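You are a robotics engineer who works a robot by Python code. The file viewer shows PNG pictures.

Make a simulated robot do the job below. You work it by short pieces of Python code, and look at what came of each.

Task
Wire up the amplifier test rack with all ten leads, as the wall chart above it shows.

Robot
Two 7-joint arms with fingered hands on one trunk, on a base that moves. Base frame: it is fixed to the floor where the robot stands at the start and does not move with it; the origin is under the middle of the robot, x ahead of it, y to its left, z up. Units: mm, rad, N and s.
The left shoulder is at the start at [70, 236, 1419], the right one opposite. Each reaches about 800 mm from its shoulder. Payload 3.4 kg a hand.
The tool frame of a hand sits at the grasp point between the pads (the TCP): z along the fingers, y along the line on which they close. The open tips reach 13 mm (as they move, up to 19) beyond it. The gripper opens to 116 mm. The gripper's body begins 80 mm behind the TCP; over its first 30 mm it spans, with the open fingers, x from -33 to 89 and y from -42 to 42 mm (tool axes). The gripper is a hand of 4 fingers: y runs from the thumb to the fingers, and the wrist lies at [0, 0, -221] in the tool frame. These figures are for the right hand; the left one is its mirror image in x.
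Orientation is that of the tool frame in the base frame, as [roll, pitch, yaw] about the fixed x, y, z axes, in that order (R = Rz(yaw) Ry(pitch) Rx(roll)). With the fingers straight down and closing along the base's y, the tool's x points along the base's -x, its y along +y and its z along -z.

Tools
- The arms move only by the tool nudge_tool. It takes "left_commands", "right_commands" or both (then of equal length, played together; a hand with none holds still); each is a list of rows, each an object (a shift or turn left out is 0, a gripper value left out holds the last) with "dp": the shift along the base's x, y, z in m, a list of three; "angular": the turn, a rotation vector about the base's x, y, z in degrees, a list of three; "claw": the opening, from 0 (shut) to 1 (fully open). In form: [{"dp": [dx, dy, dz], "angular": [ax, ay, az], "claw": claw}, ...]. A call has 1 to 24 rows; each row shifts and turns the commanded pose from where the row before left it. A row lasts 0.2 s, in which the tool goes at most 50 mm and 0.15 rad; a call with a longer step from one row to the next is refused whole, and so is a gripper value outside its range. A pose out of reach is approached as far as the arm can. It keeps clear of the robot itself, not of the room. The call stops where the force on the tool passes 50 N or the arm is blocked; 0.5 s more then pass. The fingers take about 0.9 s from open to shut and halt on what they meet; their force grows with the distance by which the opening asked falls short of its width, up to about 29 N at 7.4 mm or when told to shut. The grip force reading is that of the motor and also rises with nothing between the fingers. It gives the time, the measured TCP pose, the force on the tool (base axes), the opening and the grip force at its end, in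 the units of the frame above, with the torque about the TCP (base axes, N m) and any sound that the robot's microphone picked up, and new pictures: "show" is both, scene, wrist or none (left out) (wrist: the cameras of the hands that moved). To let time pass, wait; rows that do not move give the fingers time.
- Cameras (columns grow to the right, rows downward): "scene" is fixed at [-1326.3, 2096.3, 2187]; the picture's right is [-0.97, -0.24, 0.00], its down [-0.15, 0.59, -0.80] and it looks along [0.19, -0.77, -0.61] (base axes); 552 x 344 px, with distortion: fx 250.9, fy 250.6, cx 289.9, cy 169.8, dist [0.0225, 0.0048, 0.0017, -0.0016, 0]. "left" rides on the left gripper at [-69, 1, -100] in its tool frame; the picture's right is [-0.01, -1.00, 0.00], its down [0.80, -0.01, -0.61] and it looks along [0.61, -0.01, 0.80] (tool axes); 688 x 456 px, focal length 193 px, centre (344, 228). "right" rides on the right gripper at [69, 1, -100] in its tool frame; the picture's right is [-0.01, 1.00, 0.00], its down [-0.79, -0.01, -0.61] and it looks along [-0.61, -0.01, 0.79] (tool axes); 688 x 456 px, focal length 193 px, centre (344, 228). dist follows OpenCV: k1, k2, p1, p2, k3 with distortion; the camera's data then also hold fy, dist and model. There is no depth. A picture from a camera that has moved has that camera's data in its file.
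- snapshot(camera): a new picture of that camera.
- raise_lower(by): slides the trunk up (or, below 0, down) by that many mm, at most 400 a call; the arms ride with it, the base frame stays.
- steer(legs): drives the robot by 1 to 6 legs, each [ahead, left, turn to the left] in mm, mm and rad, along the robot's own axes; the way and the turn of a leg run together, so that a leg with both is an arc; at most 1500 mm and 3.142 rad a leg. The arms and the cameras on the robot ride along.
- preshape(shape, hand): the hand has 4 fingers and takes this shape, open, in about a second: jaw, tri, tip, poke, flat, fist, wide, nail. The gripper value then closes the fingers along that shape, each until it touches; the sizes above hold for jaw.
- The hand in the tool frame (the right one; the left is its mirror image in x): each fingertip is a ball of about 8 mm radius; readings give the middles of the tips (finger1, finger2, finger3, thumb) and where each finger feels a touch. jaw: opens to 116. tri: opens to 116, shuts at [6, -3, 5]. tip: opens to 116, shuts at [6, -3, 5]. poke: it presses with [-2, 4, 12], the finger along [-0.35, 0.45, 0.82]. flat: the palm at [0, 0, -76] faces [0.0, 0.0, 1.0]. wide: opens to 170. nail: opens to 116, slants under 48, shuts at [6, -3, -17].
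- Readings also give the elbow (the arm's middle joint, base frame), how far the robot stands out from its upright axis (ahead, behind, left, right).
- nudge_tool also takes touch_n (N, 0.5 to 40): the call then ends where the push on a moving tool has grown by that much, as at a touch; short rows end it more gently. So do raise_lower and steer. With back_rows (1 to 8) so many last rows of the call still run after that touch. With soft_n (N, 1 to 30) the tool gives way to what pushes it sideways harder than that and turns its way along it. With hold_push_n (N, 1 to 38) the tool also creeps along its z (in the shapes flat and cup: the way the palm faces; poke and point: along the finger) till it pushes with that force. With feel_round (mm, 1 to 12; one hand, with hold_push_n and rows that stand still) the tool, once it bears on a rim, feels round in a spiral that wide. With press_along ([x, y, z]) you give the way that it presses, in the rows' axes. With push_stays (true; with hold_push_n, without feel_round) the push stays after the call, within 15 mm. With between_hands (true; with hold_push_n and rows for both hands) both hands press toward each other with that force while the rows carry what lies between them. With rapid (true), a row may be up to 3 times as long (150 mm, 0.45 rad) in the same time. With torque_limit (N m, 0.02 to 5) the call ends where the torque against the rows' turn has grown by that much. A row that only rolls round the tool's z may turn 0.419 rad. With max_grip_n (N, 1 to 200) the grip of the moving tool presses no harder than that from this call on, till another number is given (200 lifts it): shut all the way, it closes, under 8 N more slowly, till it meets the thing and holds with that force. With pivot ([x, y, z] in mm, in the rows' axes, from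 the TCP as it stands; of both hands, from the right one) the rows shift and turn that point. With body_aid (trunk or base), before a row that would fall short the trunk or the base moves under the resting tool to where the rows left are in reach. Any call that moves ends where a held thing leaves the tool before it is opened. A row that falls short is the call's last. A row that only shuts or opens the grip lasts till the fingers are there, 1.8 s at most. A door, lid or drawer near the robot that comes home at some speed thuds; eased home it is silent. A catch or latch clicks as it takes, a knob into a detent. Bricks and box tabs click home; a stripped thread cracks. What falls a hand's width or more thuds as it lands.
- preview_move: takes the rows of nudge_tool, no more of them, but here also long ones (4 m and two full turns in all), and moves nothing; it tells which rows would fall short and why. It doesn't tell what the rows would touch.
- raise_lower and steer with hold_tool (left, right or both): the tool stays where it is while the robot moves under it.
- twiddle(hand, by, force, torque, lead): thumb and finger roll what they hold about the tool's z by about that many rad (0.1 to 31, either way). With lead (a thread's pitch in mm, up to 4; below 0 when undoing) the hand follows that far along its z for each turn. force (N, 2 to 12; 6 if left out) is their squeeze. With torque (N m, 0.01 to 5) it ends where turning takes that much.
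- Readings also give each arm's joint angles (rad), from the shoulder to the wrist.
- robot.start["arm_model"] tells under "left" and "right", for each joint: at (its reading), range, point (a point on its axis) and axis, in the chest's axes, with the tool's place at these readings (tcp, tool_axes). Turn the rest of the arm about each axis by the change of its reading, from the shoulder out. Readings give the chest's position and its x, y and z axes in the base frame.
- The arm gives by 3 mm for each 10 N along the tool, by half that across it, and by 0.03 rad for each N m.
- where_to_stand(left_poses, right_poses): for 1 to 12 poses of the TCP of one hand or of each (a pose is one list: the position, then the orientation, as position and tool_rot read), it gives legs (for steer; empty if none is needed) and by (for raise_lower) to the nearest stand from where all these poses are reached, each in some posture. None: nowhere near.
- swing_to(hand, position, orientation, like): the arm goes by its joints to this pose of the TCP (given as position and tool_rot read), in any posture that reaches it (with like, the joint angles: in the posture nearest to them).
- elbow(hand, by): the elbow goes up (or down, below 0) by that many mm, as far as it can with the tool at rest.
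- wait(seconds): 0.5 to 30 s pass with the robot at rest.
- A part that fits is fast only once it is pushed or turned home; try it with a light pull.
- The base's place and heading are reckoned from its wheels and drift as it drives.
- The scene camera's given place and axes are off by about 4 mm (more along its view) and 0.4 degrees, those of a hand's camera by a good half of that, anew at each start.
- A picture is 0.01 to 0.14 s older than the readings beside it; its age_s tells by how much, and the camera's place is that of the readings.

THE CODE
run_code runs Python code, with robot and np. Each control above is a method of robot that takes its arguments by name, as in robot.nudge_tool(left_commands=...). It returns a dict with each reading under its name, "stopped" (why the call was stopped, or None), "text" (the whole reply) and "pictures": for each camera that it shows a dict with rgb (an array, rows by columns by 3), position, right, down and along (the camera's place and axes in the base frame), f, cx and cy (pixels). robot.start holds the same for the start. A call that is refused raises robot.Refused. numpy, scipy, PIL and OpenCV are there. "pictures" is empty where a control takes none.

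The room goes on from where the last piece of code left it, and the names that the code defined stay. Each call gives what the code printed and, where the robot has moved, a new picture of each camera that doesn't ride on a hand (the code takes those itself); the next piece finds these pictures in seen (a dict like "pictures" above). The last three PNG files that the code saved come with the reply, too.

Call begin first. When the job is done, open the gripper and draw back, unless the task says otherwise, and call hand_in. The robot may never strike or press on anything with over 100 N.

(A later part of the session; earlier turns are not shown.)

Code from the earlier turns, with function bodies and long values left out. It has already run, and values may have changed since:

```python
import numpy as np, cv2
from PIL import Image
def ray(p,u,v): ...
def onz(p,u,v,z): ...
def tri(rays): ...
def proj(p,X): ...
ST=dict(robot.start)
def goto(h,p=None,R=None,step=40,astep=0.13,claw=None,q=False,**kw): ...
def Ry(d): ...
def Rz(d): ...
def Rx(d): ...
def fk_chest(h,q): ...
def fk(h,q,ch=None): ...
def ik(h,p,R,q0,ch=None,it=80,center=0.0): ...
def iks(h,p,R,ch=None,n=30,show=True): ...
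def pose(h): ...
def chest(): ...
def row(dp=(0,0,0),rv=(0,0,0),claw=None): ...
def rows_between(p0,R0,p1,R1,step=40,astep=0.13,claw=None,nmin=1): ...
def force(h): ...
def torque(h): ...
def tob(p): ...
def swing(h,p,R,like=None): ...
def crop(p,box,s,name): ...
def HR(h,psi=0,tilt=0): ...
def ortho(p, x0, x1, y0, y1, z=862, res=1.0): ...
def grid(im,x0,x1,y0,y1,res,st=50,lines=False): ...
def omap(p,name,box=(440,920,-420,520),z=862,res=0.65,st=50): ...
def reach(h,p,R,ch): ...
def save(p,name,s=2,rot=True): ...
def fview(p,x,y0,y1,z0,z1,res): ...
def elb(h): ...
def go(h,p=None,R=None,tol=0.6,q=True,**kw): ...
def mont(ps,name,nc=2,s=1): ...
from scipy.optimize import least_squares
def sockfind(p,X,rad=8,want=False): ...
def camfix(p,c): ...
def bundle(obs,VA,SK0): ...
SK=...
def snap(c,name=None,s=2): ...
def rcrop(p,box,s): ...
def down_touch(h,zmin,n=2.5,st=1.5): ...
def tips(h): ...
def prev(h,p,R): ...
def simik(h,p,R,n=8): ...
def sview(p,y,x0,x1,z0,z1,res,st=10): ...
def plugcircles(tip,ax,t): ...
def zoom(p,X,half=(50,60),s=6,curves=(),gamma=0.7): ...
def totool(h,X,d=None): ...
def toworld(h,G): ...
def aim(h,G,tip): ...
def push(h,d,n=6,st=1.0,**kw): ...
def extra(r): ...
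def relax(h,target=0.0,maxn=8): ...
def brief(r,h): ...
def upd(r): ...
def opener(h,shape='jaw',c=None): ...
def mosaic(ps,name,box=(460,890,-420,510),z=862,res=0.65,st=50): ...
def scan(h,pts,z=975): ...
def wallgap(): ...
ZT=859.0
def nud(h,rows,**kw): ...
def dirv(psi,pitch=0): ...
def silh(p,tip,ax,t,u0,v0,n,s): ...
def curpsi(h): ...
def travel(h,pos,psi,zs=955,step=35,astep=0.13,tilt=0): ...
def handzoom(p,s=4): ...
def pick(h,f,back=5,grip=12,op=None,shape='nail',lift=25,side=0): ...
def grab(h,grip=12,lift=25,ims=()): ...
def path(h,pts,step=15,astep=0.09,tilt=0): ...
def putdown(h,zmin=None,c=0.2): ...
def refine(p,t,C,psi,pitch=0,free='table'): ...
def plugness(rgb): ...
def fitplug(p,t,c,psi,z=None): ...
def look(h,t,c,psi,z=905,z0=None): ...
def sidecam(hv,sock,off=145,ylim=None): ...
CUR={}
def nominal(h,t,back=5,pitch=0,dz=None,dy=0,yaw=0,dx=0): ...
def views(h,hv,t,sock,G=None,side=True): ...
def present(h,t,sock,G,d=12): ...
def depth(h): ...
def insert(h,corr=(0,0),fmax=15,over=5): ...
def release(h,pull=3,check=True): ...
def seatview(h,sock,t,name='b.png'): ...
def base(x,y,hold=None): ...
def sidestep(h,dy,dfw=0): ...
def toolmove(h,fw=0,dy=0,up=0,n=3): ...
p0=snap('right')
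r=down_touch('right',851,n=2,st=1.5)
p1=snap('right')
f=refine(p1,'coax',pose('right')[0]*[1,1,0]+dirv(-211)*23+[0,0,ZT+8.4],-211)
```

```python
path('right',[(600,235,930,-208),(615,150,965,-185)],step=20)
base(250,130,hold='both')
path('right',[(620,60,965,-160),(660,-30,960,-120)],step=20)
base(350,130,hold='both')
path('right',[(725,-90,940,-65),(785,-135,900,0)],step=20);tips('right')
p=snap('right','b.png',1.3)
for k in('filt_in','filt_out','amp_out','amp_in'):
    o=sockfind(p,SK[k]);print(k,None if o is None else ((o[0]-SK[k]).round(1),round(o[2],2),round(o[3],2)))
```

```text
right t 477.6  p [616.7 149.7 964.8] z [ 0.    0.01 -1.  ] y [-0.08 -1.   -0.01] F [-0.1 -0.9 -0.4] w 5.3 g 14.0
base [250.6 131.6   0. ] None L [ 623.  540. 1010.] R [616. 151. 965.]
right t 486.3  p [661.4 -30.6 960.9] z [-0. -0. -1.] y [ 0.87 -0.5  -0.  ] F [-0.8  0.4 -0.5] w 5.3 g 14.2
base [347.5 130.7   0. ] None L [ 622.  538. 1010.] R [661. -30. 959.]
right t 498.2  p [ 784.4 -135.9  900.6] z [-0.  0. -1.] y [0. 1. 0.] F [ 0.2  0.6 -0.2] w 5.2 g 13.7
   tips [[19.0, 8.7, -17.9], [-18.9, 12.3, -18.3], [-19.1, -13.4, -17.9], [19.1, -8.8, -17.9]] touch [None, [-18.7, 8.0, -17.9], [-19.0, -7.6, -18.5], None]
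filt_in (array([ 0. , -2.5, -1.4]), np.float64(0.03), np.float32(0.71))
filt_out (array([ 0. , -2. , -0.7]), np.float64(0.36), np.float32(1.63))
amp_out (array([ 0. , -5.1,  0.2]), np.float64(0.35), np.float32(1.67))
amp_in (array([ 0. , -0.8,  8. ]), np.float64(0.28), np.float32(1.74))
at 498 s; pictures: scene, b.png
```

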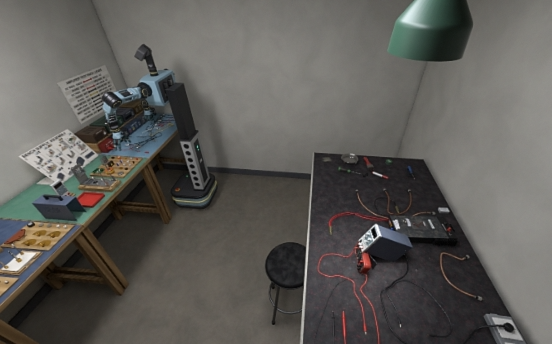

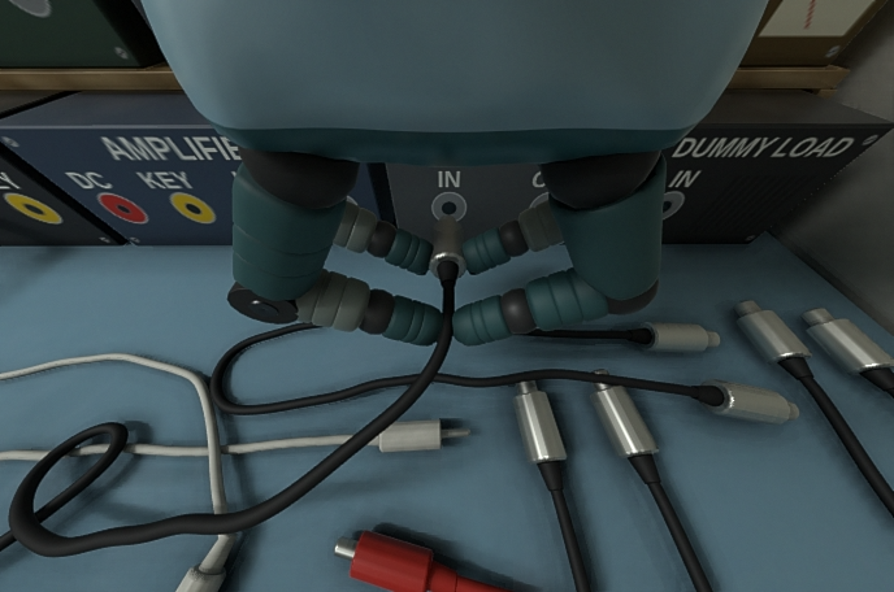

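```python
SK0={k:v.copy() for k,v in SK.items()};OFF=np.zeros(3);USED={'feed_radio','radio_ant'}
def setoff(o):
    global OFF;OFF=np.array(o,float)
    for k in SK0:
        SK[k]=SK0[k]+[OFF[0]-OFF[2]*(SK0[k][1]-70)/1000,OFF[1]+OFF[2]*(SK0[k][0]-877)/1000,0]
def reloc(ps,verbose=True):
    ob=[]
    for p in ps:
        for k,X in SK.items():
            if k in USED or np.linalg.norm(X-p['position'])>290: continue
            d=X-p['position']
            if d[0]/np.linalg.norm(d)<0.4: continue
            o=sockfind(p,X,rad=7)
            if o and o[2]<0.1 and o[3]<0.8: ob.append((p,k,o[1]))
    if not ob: print('no sockets seen');return
    o0=OFF.copy()
    def res(x):
        setoff(x);return np.r_[np.ravel([proj(p,SK[k])-uv for p,k,uv in ob])/0.7,(x-o0)/[3,3,3]]
    s=least_squares(res,o0,loss='soft_l1');setoff(s.x)
    print('reloc',len(ob),[k for _,k,_ in ob],'off',OFF.round(1),'rms px',round(float(np.sqrt((s.fun[:-3]**2).mean())*0.7),2))
travel('left',[720,330,1000],0)
go('left',[800,130,940],HR('left',-20,10),tol=5)
p2=snap('left')
reloc([p,p2])
sidecam('left','filt_in',ylim=20)
present('right','coax','filt_in',nominal('right','coax',back=4))
views('right','left','coax','filt_in')
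```

```text
reloc 7 ['amp_key', 'filt_in', 'radio_dc', 'radio_spk', 'radio_key', 'amp_dc', 'amp_key'] off [-0.7 -2.1 -1.1] rms px 0.51
left t 507.8  p [793.2  20.2 929.4] z [ 0.09 -0.64 -0.77] y [-0.99 -0.14  0.  ] F [0. 0. 0.] w 115.8 g 0.0
   q [0.639, 0.173, -1.25, 1.14, 1.166, -0.705, -2.33] elbow [ 591.  383. 1209.]
right t 511.7  p [ 816.  -136.7  878.6] z [ 0. -0. -1.] y [-0.  1. -0.] F [ 0.5  0.1 -1.1] w 5.2 g 13.8
tip-socket [-12.    0.3  -0.7] axis [1. 0. 0.]
at 512 s; pictures: scene, a.png
```

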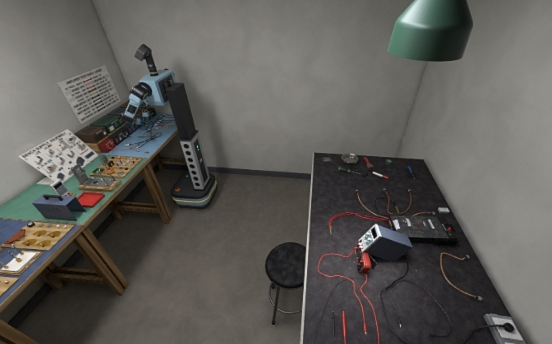

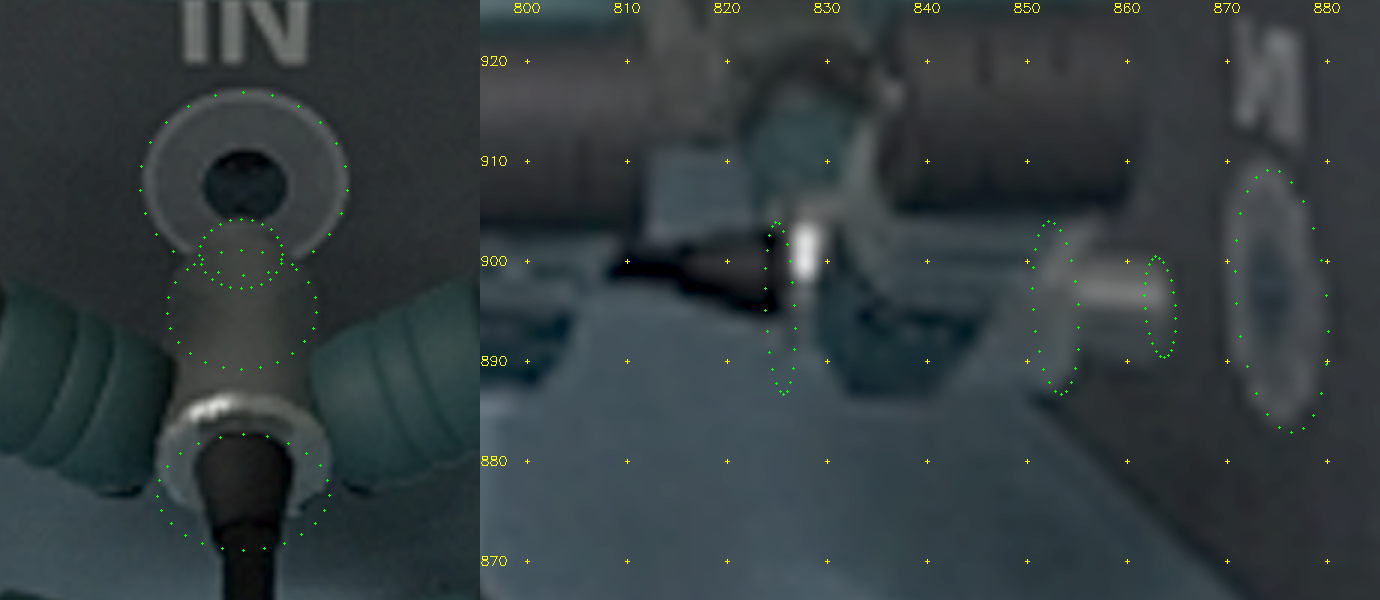

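```python
def adjust(d=(0,0,0),pitch=0,yaw=0,dist=8):
    h=CUR['h'];tip,ax=toworld(h,CUR['G'])
    G=totool(h,tip+np.array(d,float),Rz(yaw)@Ry(-pitch)@ax)
    present(h,CUR['t'],CUR['sock'],G,dist)
adjust((0.5,0.3,-0.7),pitch=-5)
views('right','left','coax','filt_in')
import shutil;shutil.copy('a.png','c.png')
ok=insert('right');print(ok)
if ok: release('right');USED.add('filt_in')
else: views('right','left','coax','filt_in')
```

```text
right t 516.8  p [ 820.9 -138.1  877.6] z [ 0.09 -0.   -1.  ] y [ 0.  1. -0.] F [0.  0.3 0.5] w 5.2 g 14.1
tip-socket [-8.2 -1.2  1.6] axis [ 1. -0. -0.]
  d [-1.6 -0.6  1.6] F [-0.3  0.1 -0.4]
  d [-0.4 -0.7  0.3] F [-1.3  0.2 -0.1] g 14.2 
  d [1.4 0.  1.1] F [-2.6  0.8  0.1] g 14.1 
  d [ 2.5 -0.9  0.5] F [-4.5  0.4 -0.5] g 14.0 
  d [4.4 0.3 0.8] F [-5.9  0.6  0.7] g 14.4 
  d [ 4.7 -1.5  1.1] F [-7.6  0.5 -0.2] g 14.0 
  d [3.9 0.5 0.8] F [-11.3   0.6   0.2] g 14.1 
   >>> heard snap at 525.5
  d [ 9.  -1.4  0.9] F [-7.7  1.7  0.1] g 14.1 
  d [ 9.3 -1.3  0.8] F [-9.   0.4 -0.2]
True
right t 529.1  p [ 837.8 -138.4  876.9] z [ 0.09 -0.   -1.  ] y [ 0.  1. -0.] F [ 0.2  1.8 -1.3] w 5.2 g 14.1
right t 530.0  p [ 837.7 -138.3  876.9] z [ 0.09 -0.   -1.  ] y [ 0.  1. -0.] F [ 2.3  1.2 -0.4] w 5.2 g 14.2
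   pull moved -0.1
right t 534.5  p [ 837.9 -138.4  876.9] z [ 0.09 -0.   -1.  ] y [ 0.  1. -0.] F [-0.2  0.  -0.7] w 5.2 g 13.8
at 538 s; pictures: scene, a.png, c.png, b.png
```

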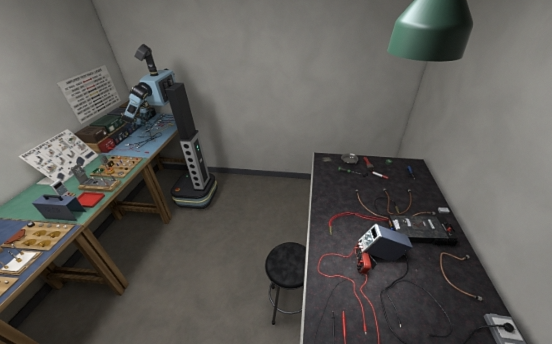

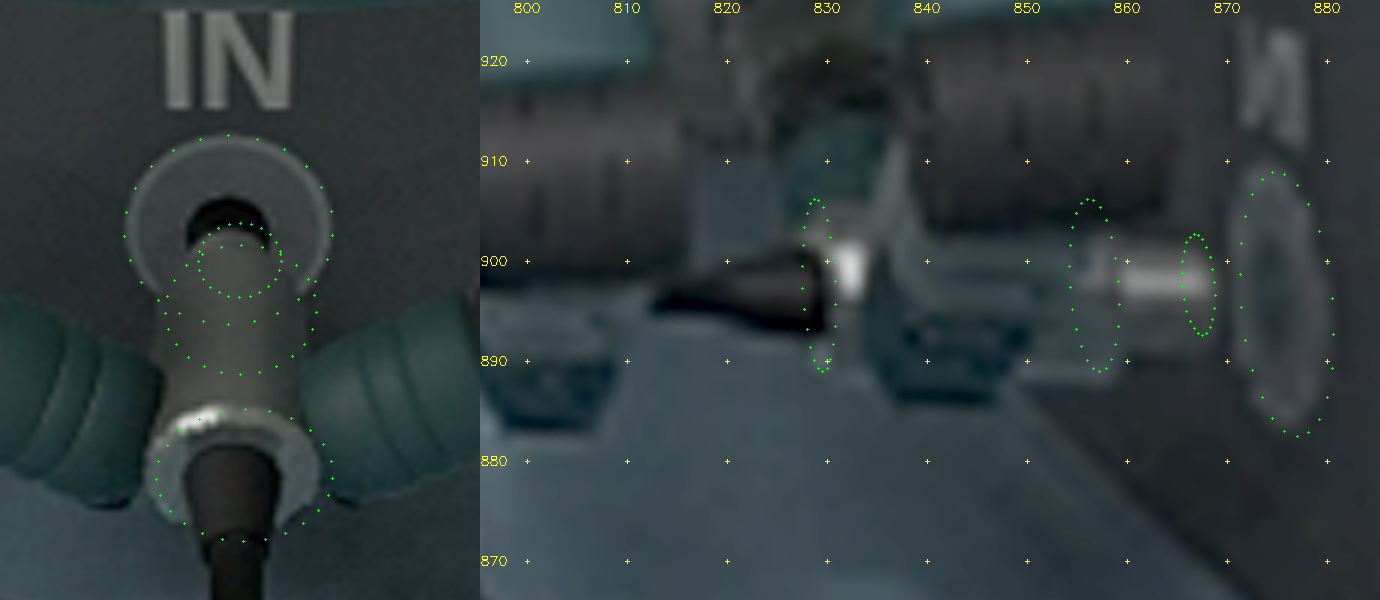

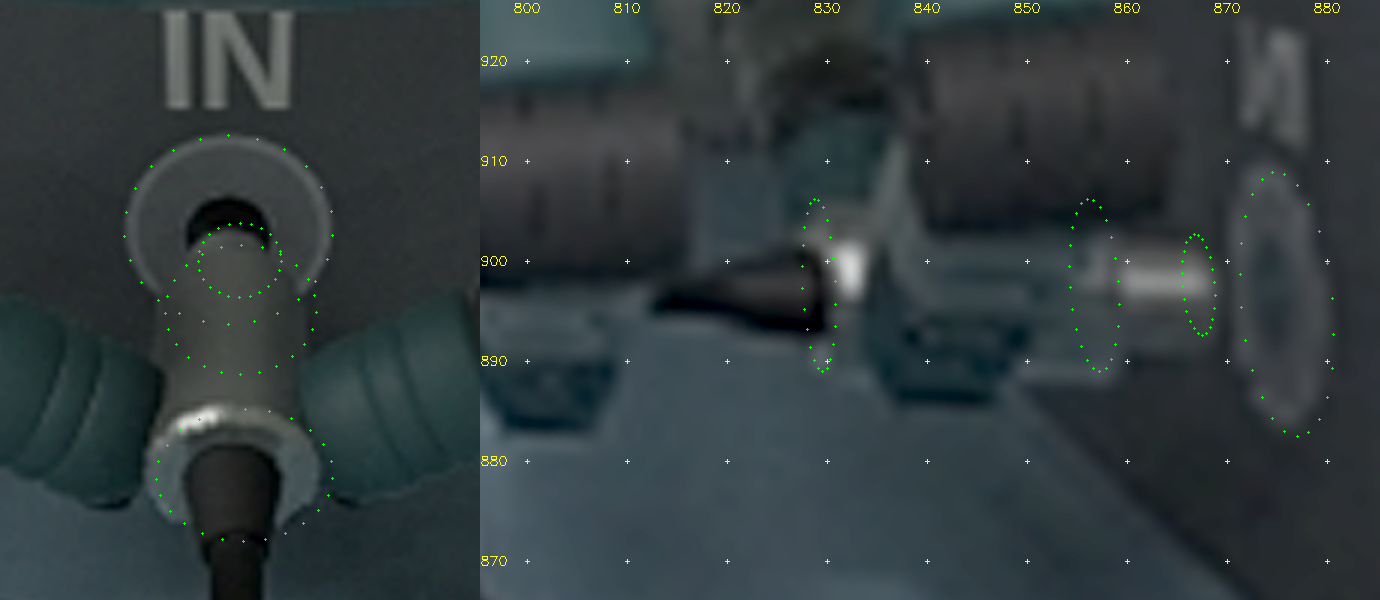

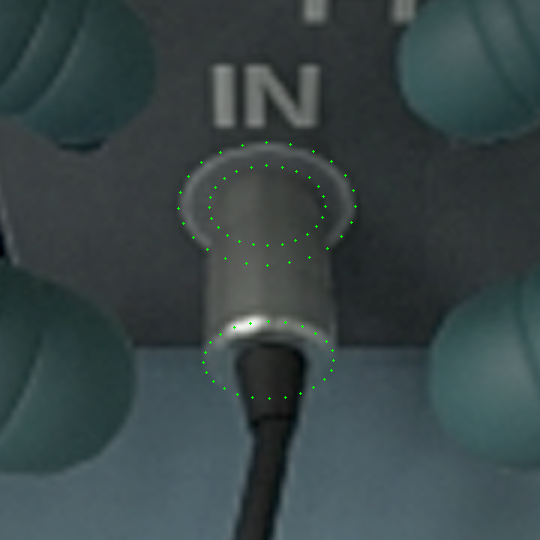

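```python
def overview(L=(),R=(),box=(470,890,-250,480),res=0.55,z=1010):
    M=[]
    if R:
        nud('right',[row(claw=1.0)]);travel('right',[R[0][0],R[0][1],z],0,zs=z);M+=scan('right',R,z)
    if L:
        nud('left',[row(claw=1.0)]);travel('left',[L[0][0],L[0][1],z],0,zs=z);M+=scan('left',L,z)
    mosaic(M,'a.png',box=box,res=res);return M
goto('left',[760,200,1000],HR('left',-40,20),q=True);travel('left',[780,330,1010],0,zs=1010)
M=overview(L=[(810,260),(700,260),(610,300),(700,420)],R=[(815,-40),(710,-20),(620,20),(720,-60)])
```

```text
elbow guard 44 -> 59
at 558 s; pictures: scene, a.png
```

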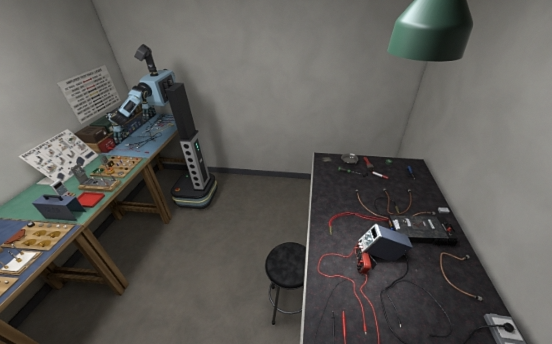

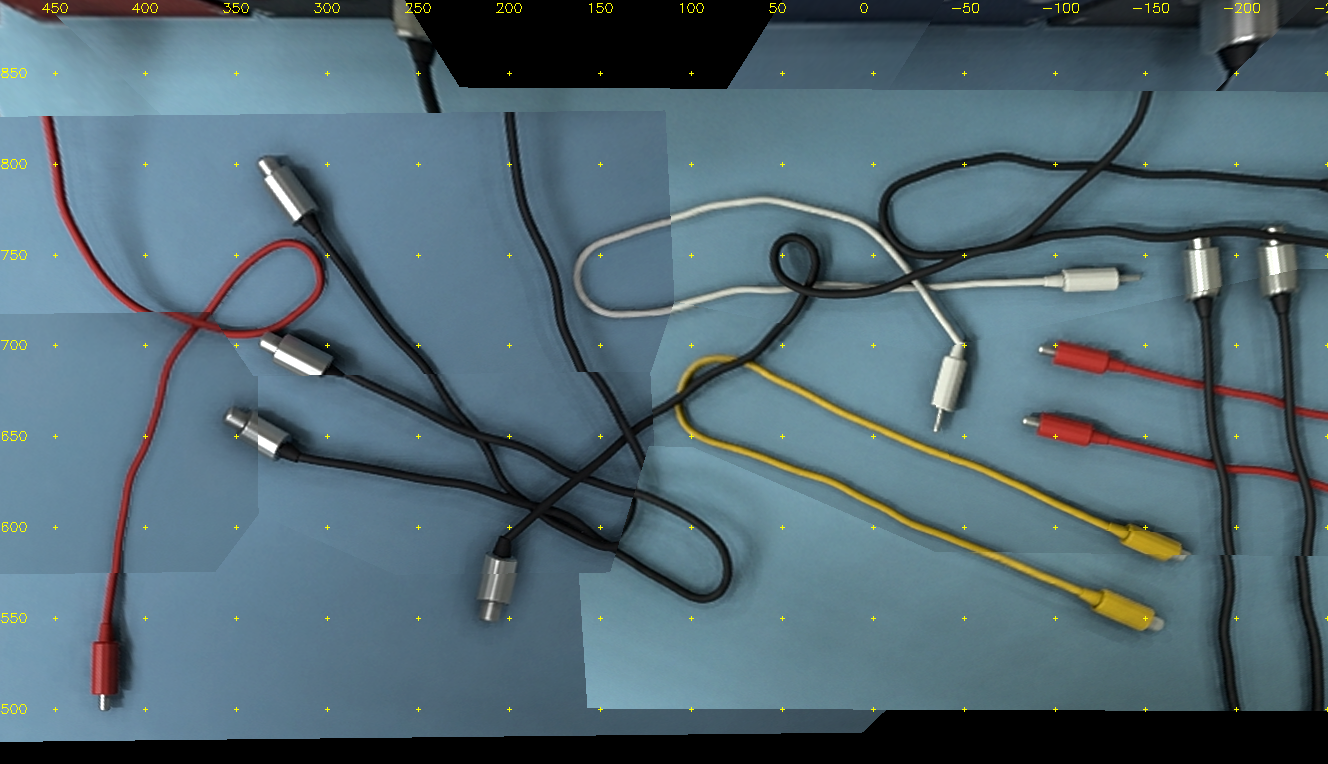

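```python
travel('right',[735,25,935],-50)
go('right',[735,25,925],HR('right',-50),tol=3);pa=snap('right')
travel('right',[740,70,945],30)
go('right',[745,75,925],HR('right',30),tol=3);pb=snap('right')
box=(650,790,-30,120)
ims=[grid((255*(ortho(p,*box,862,0.22)/255.)**0.6).astype(np.uint8),*box,0.22,20) for p in(pa,pb)]
mont(ims,'a.png');print(pa['position'],pb['position'])
```

```text
[ 692.96   77.56 1026.79] [ 685.62   42.96 1024.48]
at 566 s; pictures: scene, a.png
```

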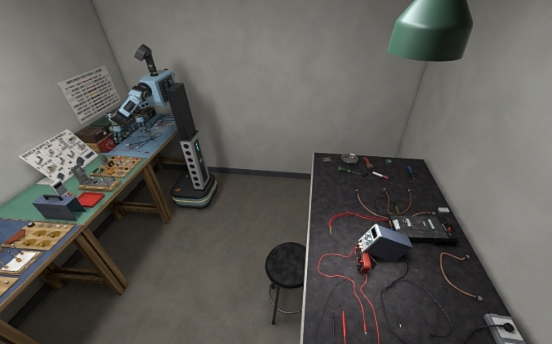

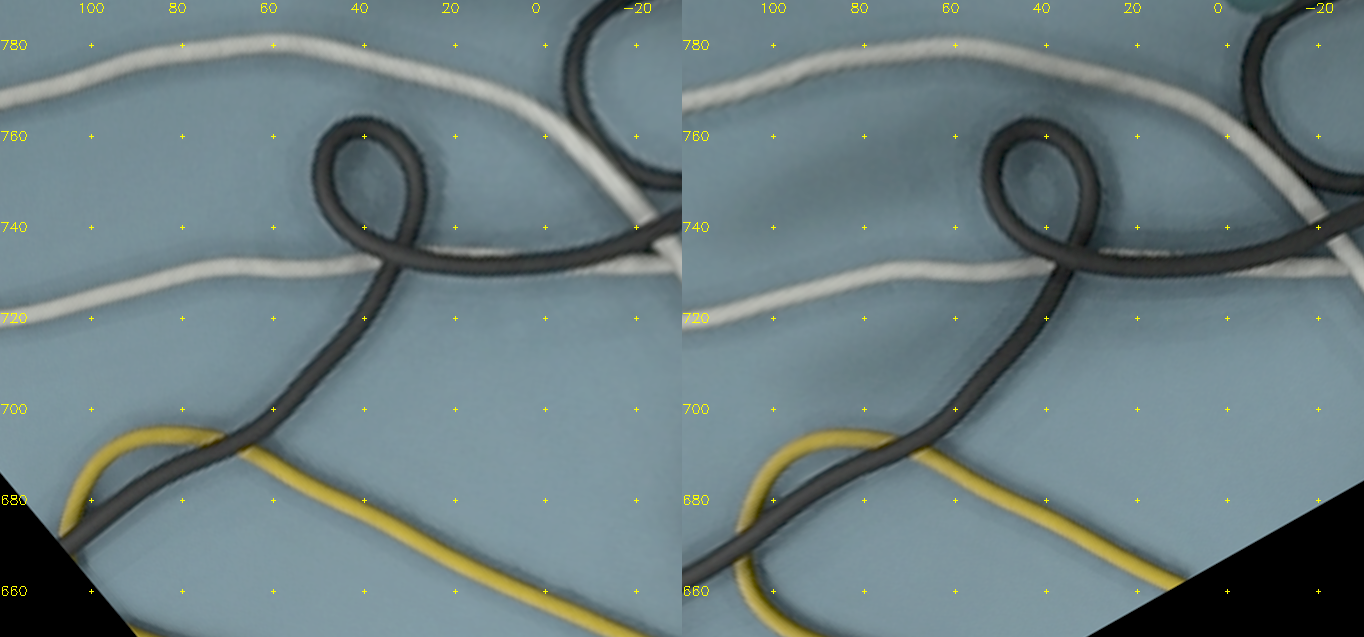

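```python
h='right'
travel(h,[731,39,925],0,zs=925)
if ST['right_shape']!='nail': upd(robot.preshape(shape='nail',hand=h))
nud(h,[row(claw=0.3)])
go(h,[731,39,872],HR(h,0),tol=1,step=15)
r=nud(h,[row([0,0,-2.5])]*10,touch_n=3);brief(r,h)
p1=snap(h)
print(grab(h,14,20,[p1]))
p=snap(h,'b.png',1.3)
```

```text
right t 574.5 STOP:stopped in row 9 (right hand): the force on the tool changed by as much as was asked p [731.7  38.3 852.9] z [ 0.    0.01 -1.  ] y [-0.01  1.    0.01] F [0.5 0.2 0.9] w 34.2 g 0.2
right t 576.6  p [731.8  37.5 850.8] z [ 0.    0.01 -1.  ] y [-0.01  1.    0.01] F [0.5 0.  0.6] w 1.3 g 14.4
   tips [[18.6, 9.7, -17.6], [-18.9, 7.0, -22.8], [-19.3, -9.9, -20.2], [19.6, -6.6, -17.7]] touch None
right t 578.1  p [733.3  38.3 871.3] z [ 0.    0.01 -1.  ] y [-0.01  1.    0.01] F [-0.7 -0.1  0.1] w 0.7 g 14.8
   tips [[18.6, 9.7, -17.6], [-19.1, 6.5, -21.9], [-19.2, -9.8, -20.4], [19.4, -6.5, -17.2]] touch None
False
at 578 s; pictures: scene, a.png, b.png
```

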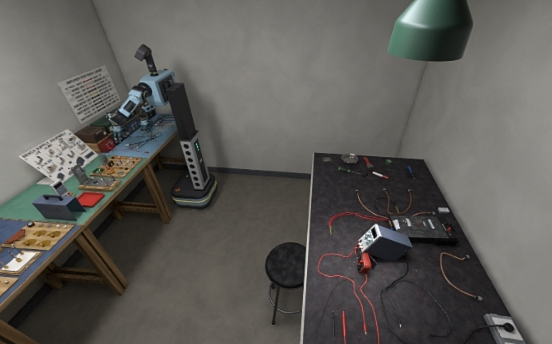

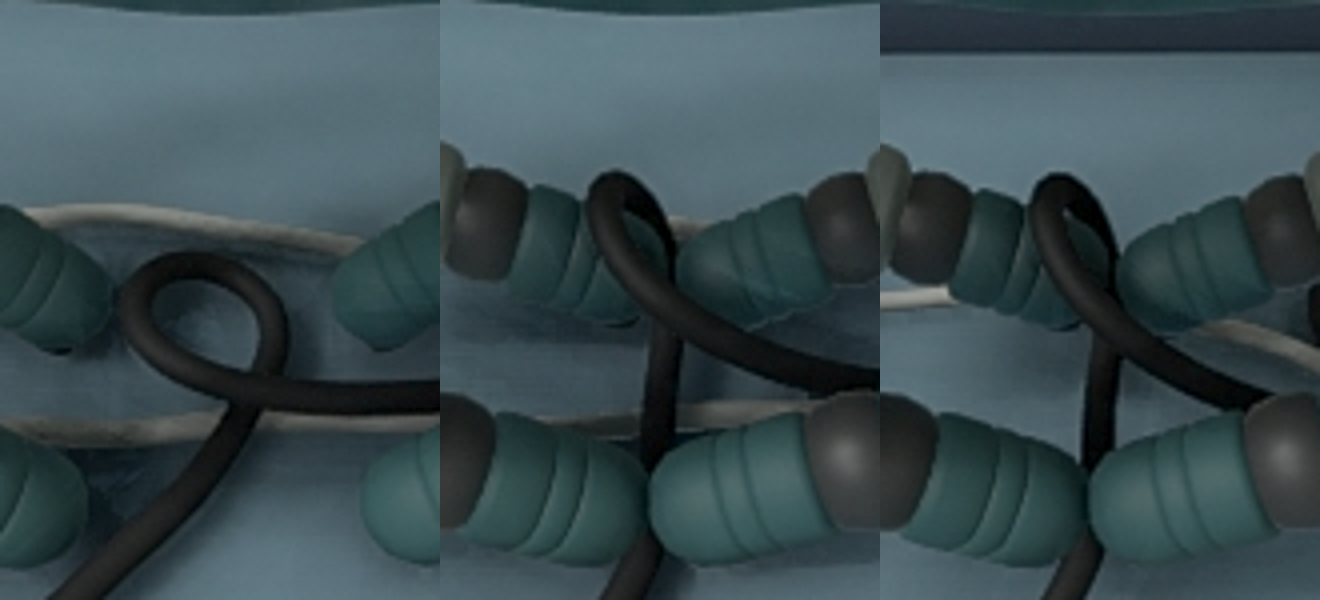

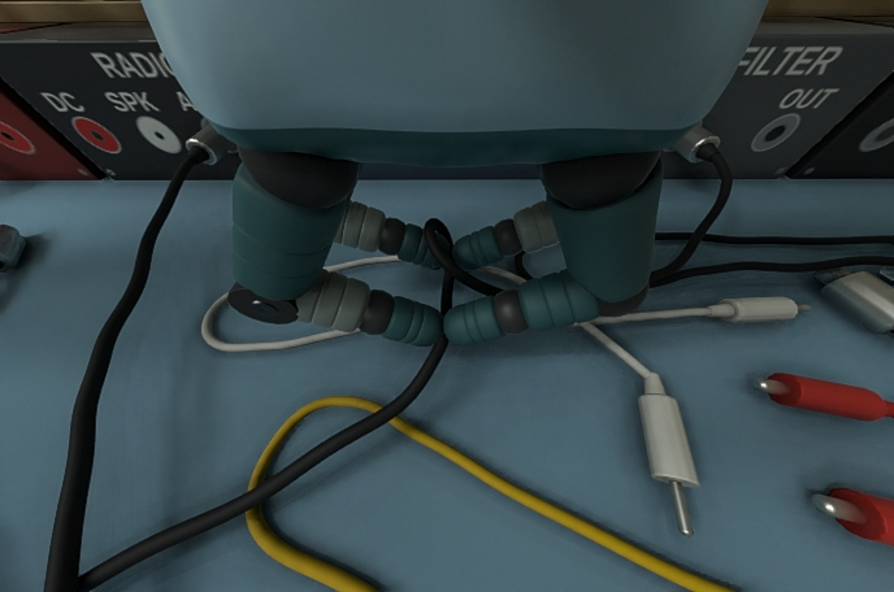

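```python
go('left',[700,240,1000],HR('left'),tol=5)
ims=[]
for tgt,ps in [([715,-40,885],-30),([700,-110,890],-50),([690,-165,890],-55)]:
    r=goto('right',tgt,HR('right',ps),step=10,astep=0.06,touch_n=4)
    p=snap('left');ims.append(grid(ortho(p,530,760,20,280,864,0.58),530,760,20,280,0.58,50))
    if r['stopped']: break
mont(ims,'a.png',3);p=snap('right','b.png',1.3)
```

```text
right t 584.0  p [715.5 -39.1 885.2] z [-0. -0. -1.] y [ 0.5   0.87 -0.  ] F [-0.4  1.1 -0.3] w 0.6 g 13.8
right t 588.3  p [ 698.9 -109.6  889.4] z [ 0. -0. -1.] y [ 0.77  0.64 -0.  ] F [-0.6  0.3  0.1] w 0.3 g 13.8
   elbow guard 45 -> 82
right t 592.9  p [ 689.4 -167.3  890.3] z [-0.  0. -1.] y [ 0.82  0.58 -0.  ] F [-0.6  1.  -0.4] w 0.2 g 14.1
at 593 s; pictures: scene, a.png, b.png
```

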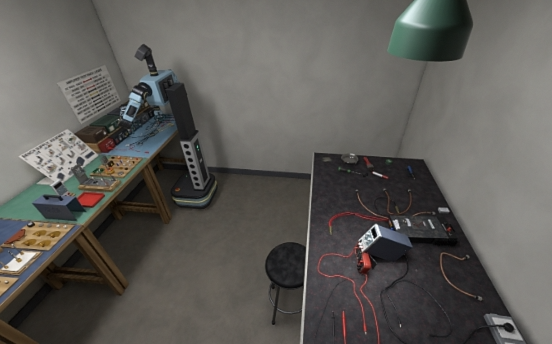

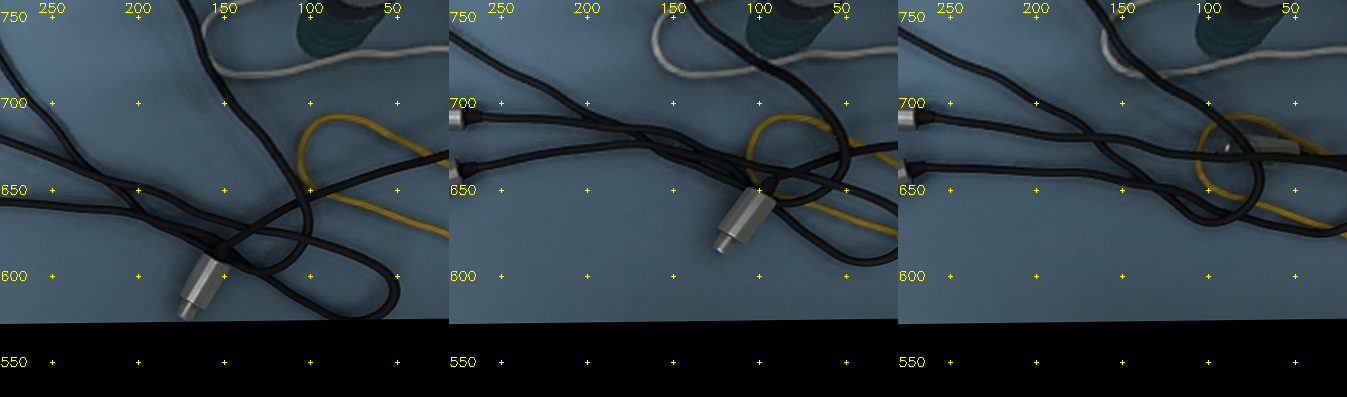

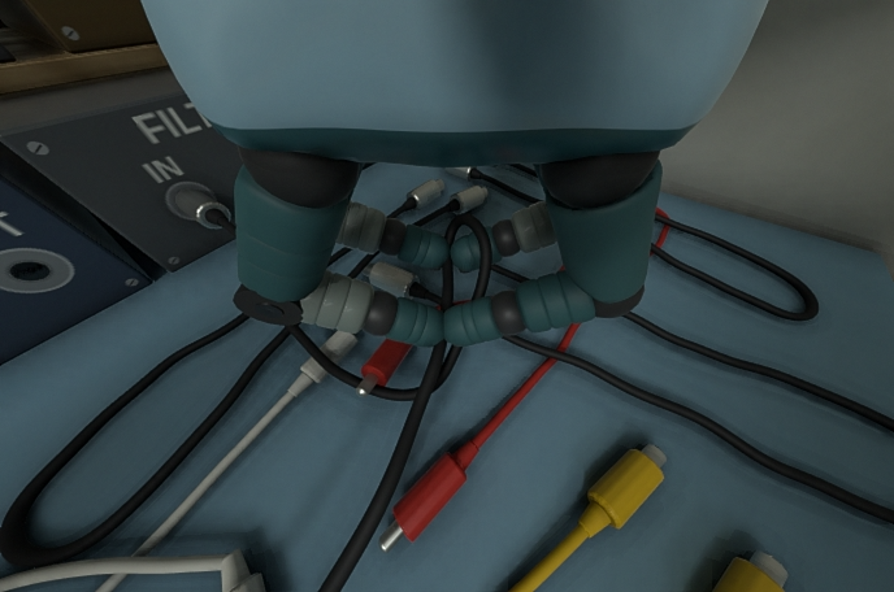

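```python
go('left',[715,110,960],HR('left'),tol=5)
p=snap('left');box=(580,760,-90,190)
Image.fromarray(grid((255*(ortho(p,*box,864,0.25)/255.)**0.6).astype(np.uint8),*box,0.25,20)).save('a.png')
```

```text
at 595 s; pictures: scene, a.png
```

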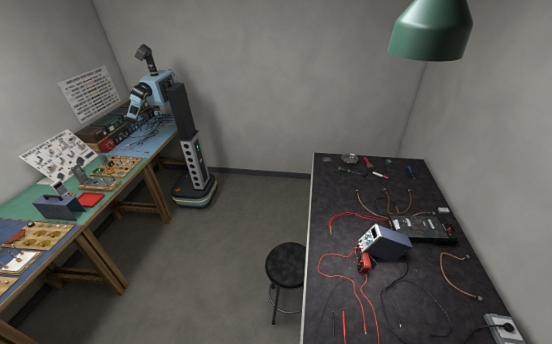

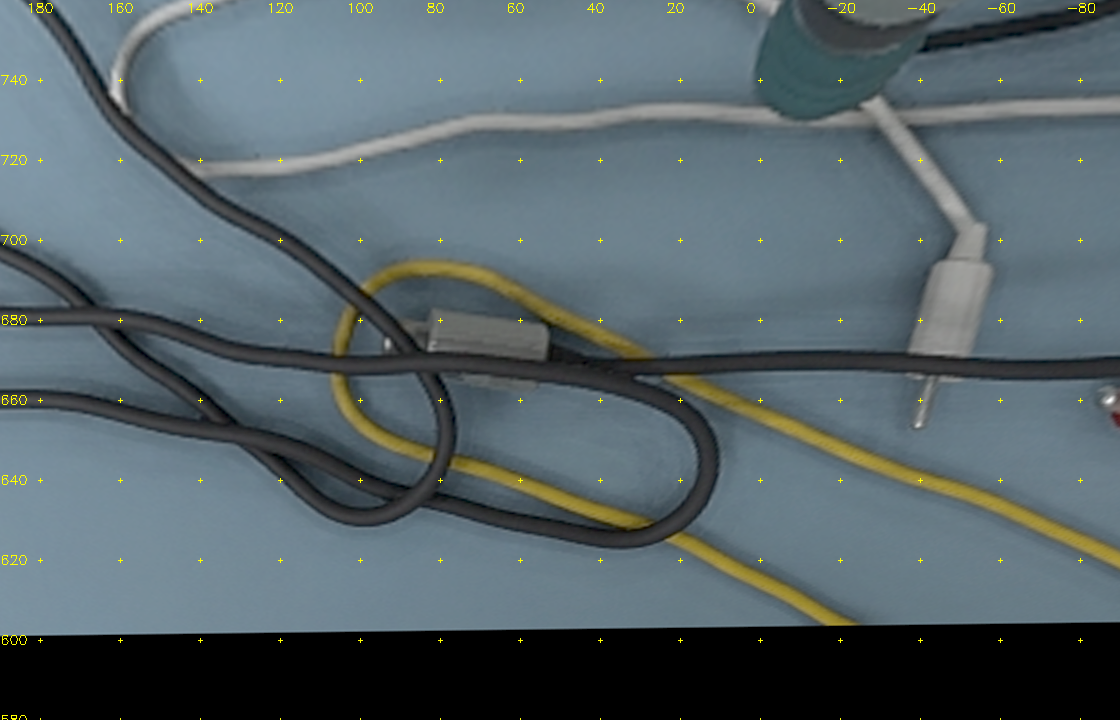

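```python
r=goto('right',[735,-235,895],HR('right',-55),step=10,astep=0.06,touch_n=4)
p=snap('left');box=(580,760,-90,190)
Image.fromarray(grid((255*(ortho(p,*box,864,0.35)/255.)**0.6).astype(np.uint8),*box,0.35,20)).save('a.png')
p=snap('right','b.png',1.3)
```

```text
right t 600.8  p [ 736.2 -234.9  894.8] z [ 0. -0. -1.] y [0.82 0.57 0.  ] F [-0.4 -0.   0.1] w 0.2 g 14.0
at 601 s; pictures: scene, a.png, b.png
```

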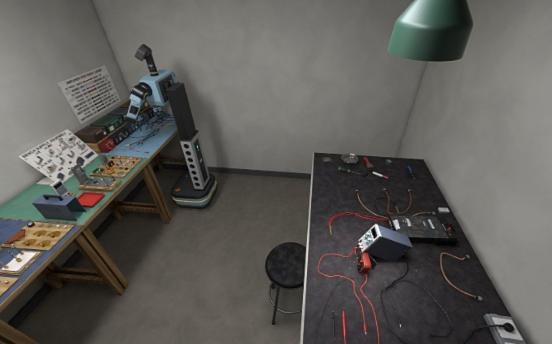

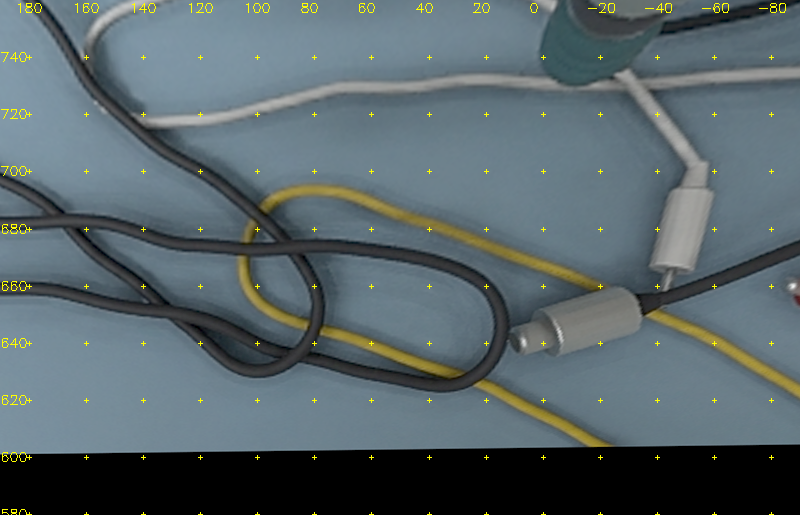

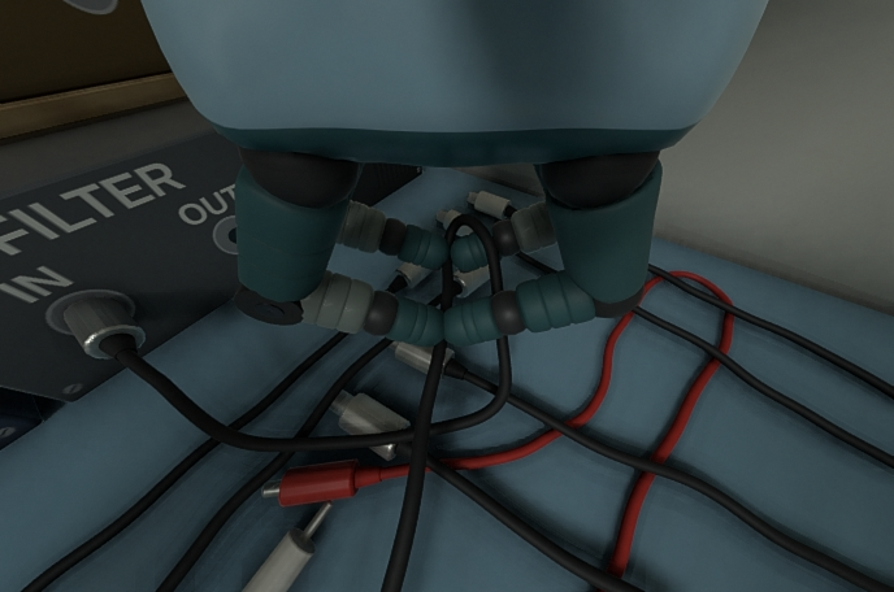

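```python
go('left',[720,330,1010],HR('left'),tol=5)
path('right',[(735,-200,960,-50),(735,-110,995,-35),(740,-30,970,-15),(740,25,900,0),(740,25,872,0)],step=15)
nud('right',[row(claw=0.2),row(claw=0.4),row()])
p=snap('right','b.png',1.1)
nud('right',[row([0,0,10])]*5)
M=overview(R=[(815,-40),(800,-180),(710,-130),(710,20)],box=(560,890,-330,200),res=0.42,z=1000)
```

```text
right t 613.2  p [740.5  24.7 870.9] z [ 0. -0. -1.] y [ 0.  1. -0.] F [ 0.3 -0.1  0.4] w 0.2 g 13.9
   elbow guard 29 -> 61
at 627 s; pictures: scene, b.png, a.png
```

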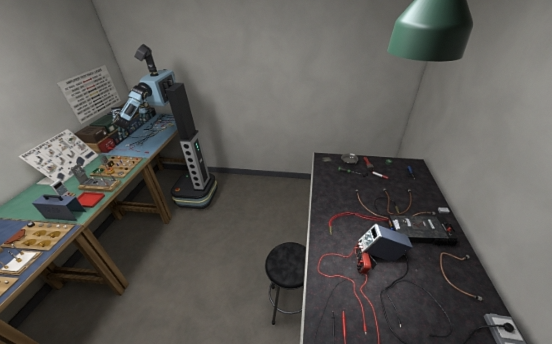

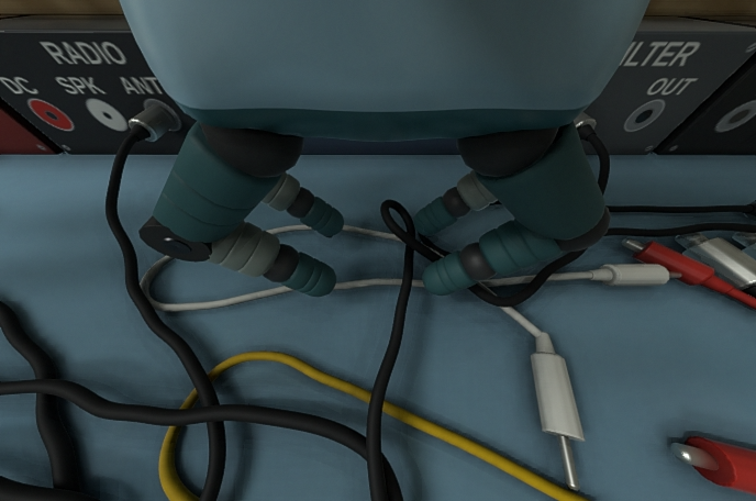

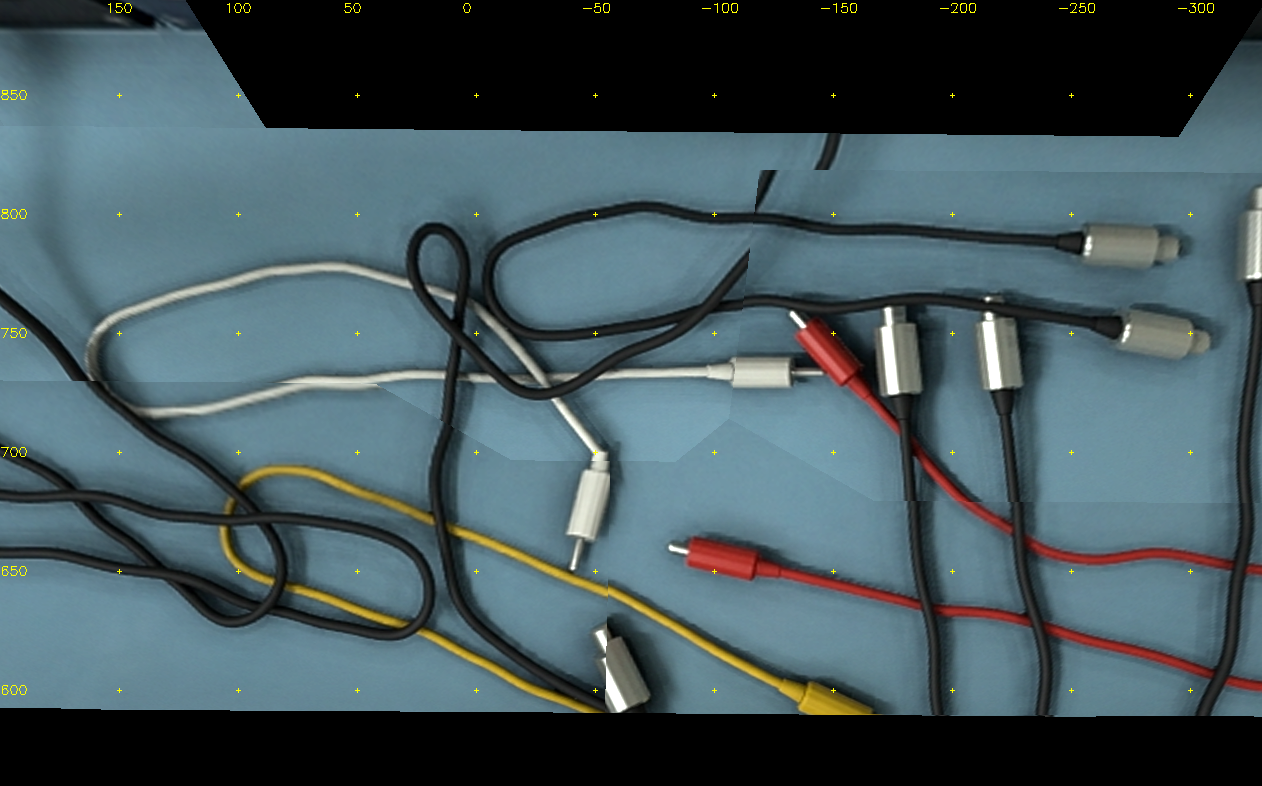

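```python
base(290,150,hold='both')
f=look('right','coax',(607,-62),25);print(wallgap())
Image.fromarray(f['im']).save('a.png');save(f['p'],'b.png',1.3)
```

```text
base [291.7 146.9   0. ] None L [ 719.  332. 1011.] R [713.  18. 999.]
  coarse [611.1  -58.17 867.4 ] 27.5
plug [606.89 -60.07 867.4 ] 26.0 score 0.52
83.18647171118357
at 633 s; pictures: scene, a.png, b.png
```

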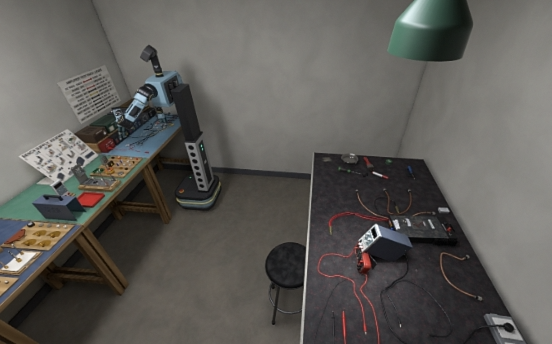

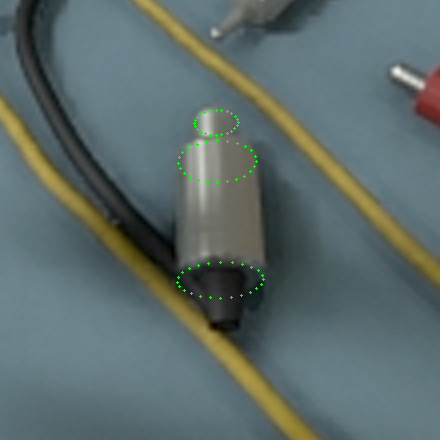

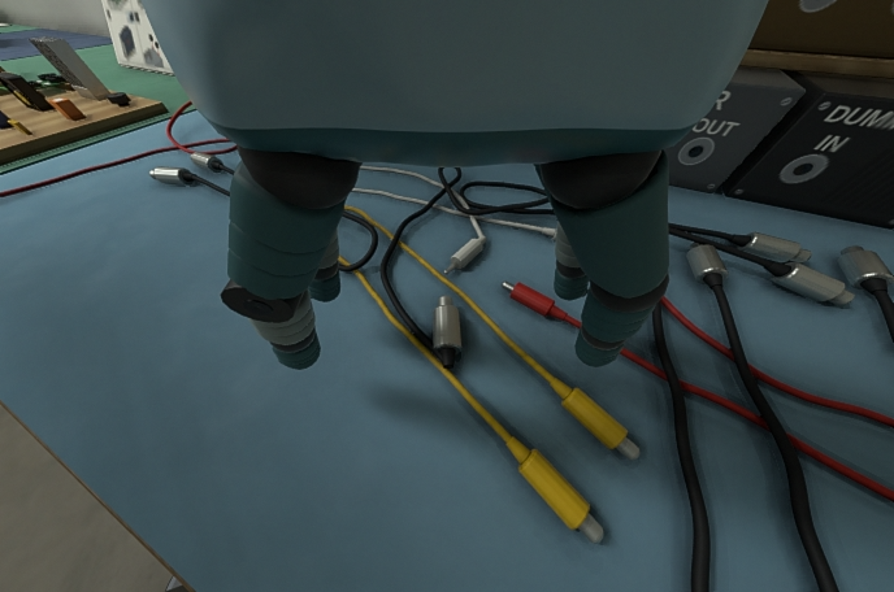

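```python
ok=pick('right',f,back=-5,grip=10,op=0.2);print(ok)
if ok:
    path('right',[(585,-55,895,0),(560,-30,895,-60),(550,-20,880,-100)],step=15);tips('right')
    p=snap('right','b.png',1.1)
```

```text
right t 639.8 STOP:stopped in row 10 (right hand): the force on the tool changed by as much as was asked p [595.1 -65.6 854.8] z [-0.    0.01 -1.  ] y [-0.43  0.9   0.01] F [ 0.6 -0.9  1.8] w 24.1 g 0.0
right t 640.8  p [595.1 -65.7 854.8] z [ 0.    0.01 -1.  ] y [-0.43  0.9   0.01] F [-0.2 -1.   3.7] w 24.0 g 0.1
   touch None
NOT ON THE MAT
False
at 641 s; pictures: scene, a.png
```

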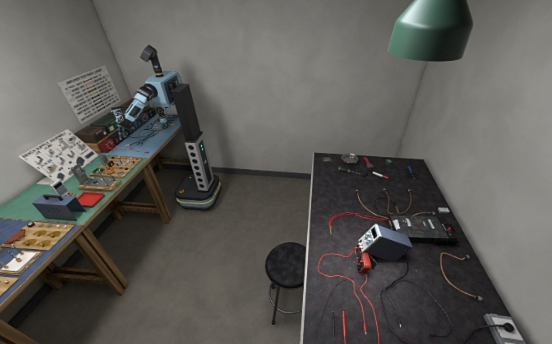

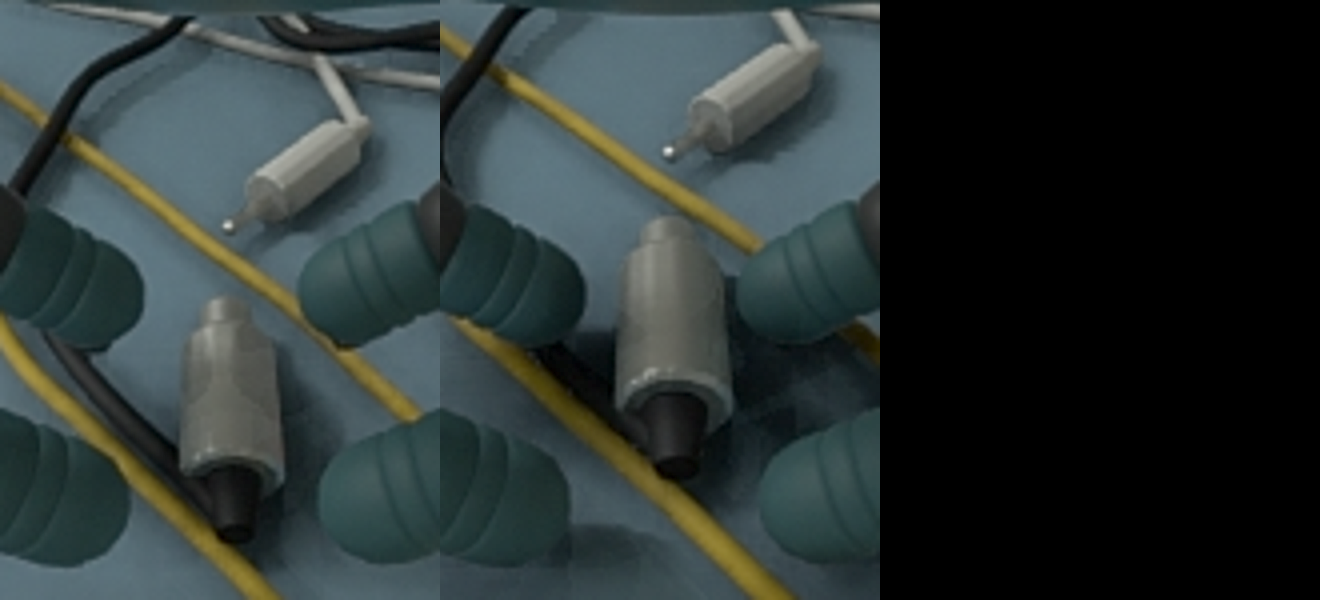

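```python
nud('right',[row([0,0,1.0])])
r=nud('right',[row(claw=0.0)]+[row()]*2,max_grip_n=9);brief(r,'right');tips('right')
nud('right',[row([0,0,5])]*4);tips('right');p1=snap('right')
if ST.get('right_touch'):
    path('right',[(580,-55,885,0),(560,-40,885,-60),(552,-25,875,-120)],step=15);tips('right')
p=snap('right','b.png',1.1);mont([handzoom(p1),handzoom(p)],'a.png')
```

```text
right t 643.2  p [594.8 -64.7 855.6] z [-0.  0. -1.] y [-0.43  0.9   0.  ] F [ 0.2 -0.2  2.6] w 0.2 g 5.0
   tips [[19.0, 6.2, -16.9], [-19.3, 12.5, -20.5], [-19.1, -11.4, -20.2], [19.2, -5.5, -15.8]] touch [None, [-19.0, 8.7, -15.2], [-18.1, -6.6, -14.7], None]
   tips [[19.0, 6.2, -16.9], [-19.1, 9.9, -21.8], [-19.7, -8.7, -21.2], [18.8, -5.0, -17.0]] touch None
at 644 s; pictures: scene, b.png, a.png
```

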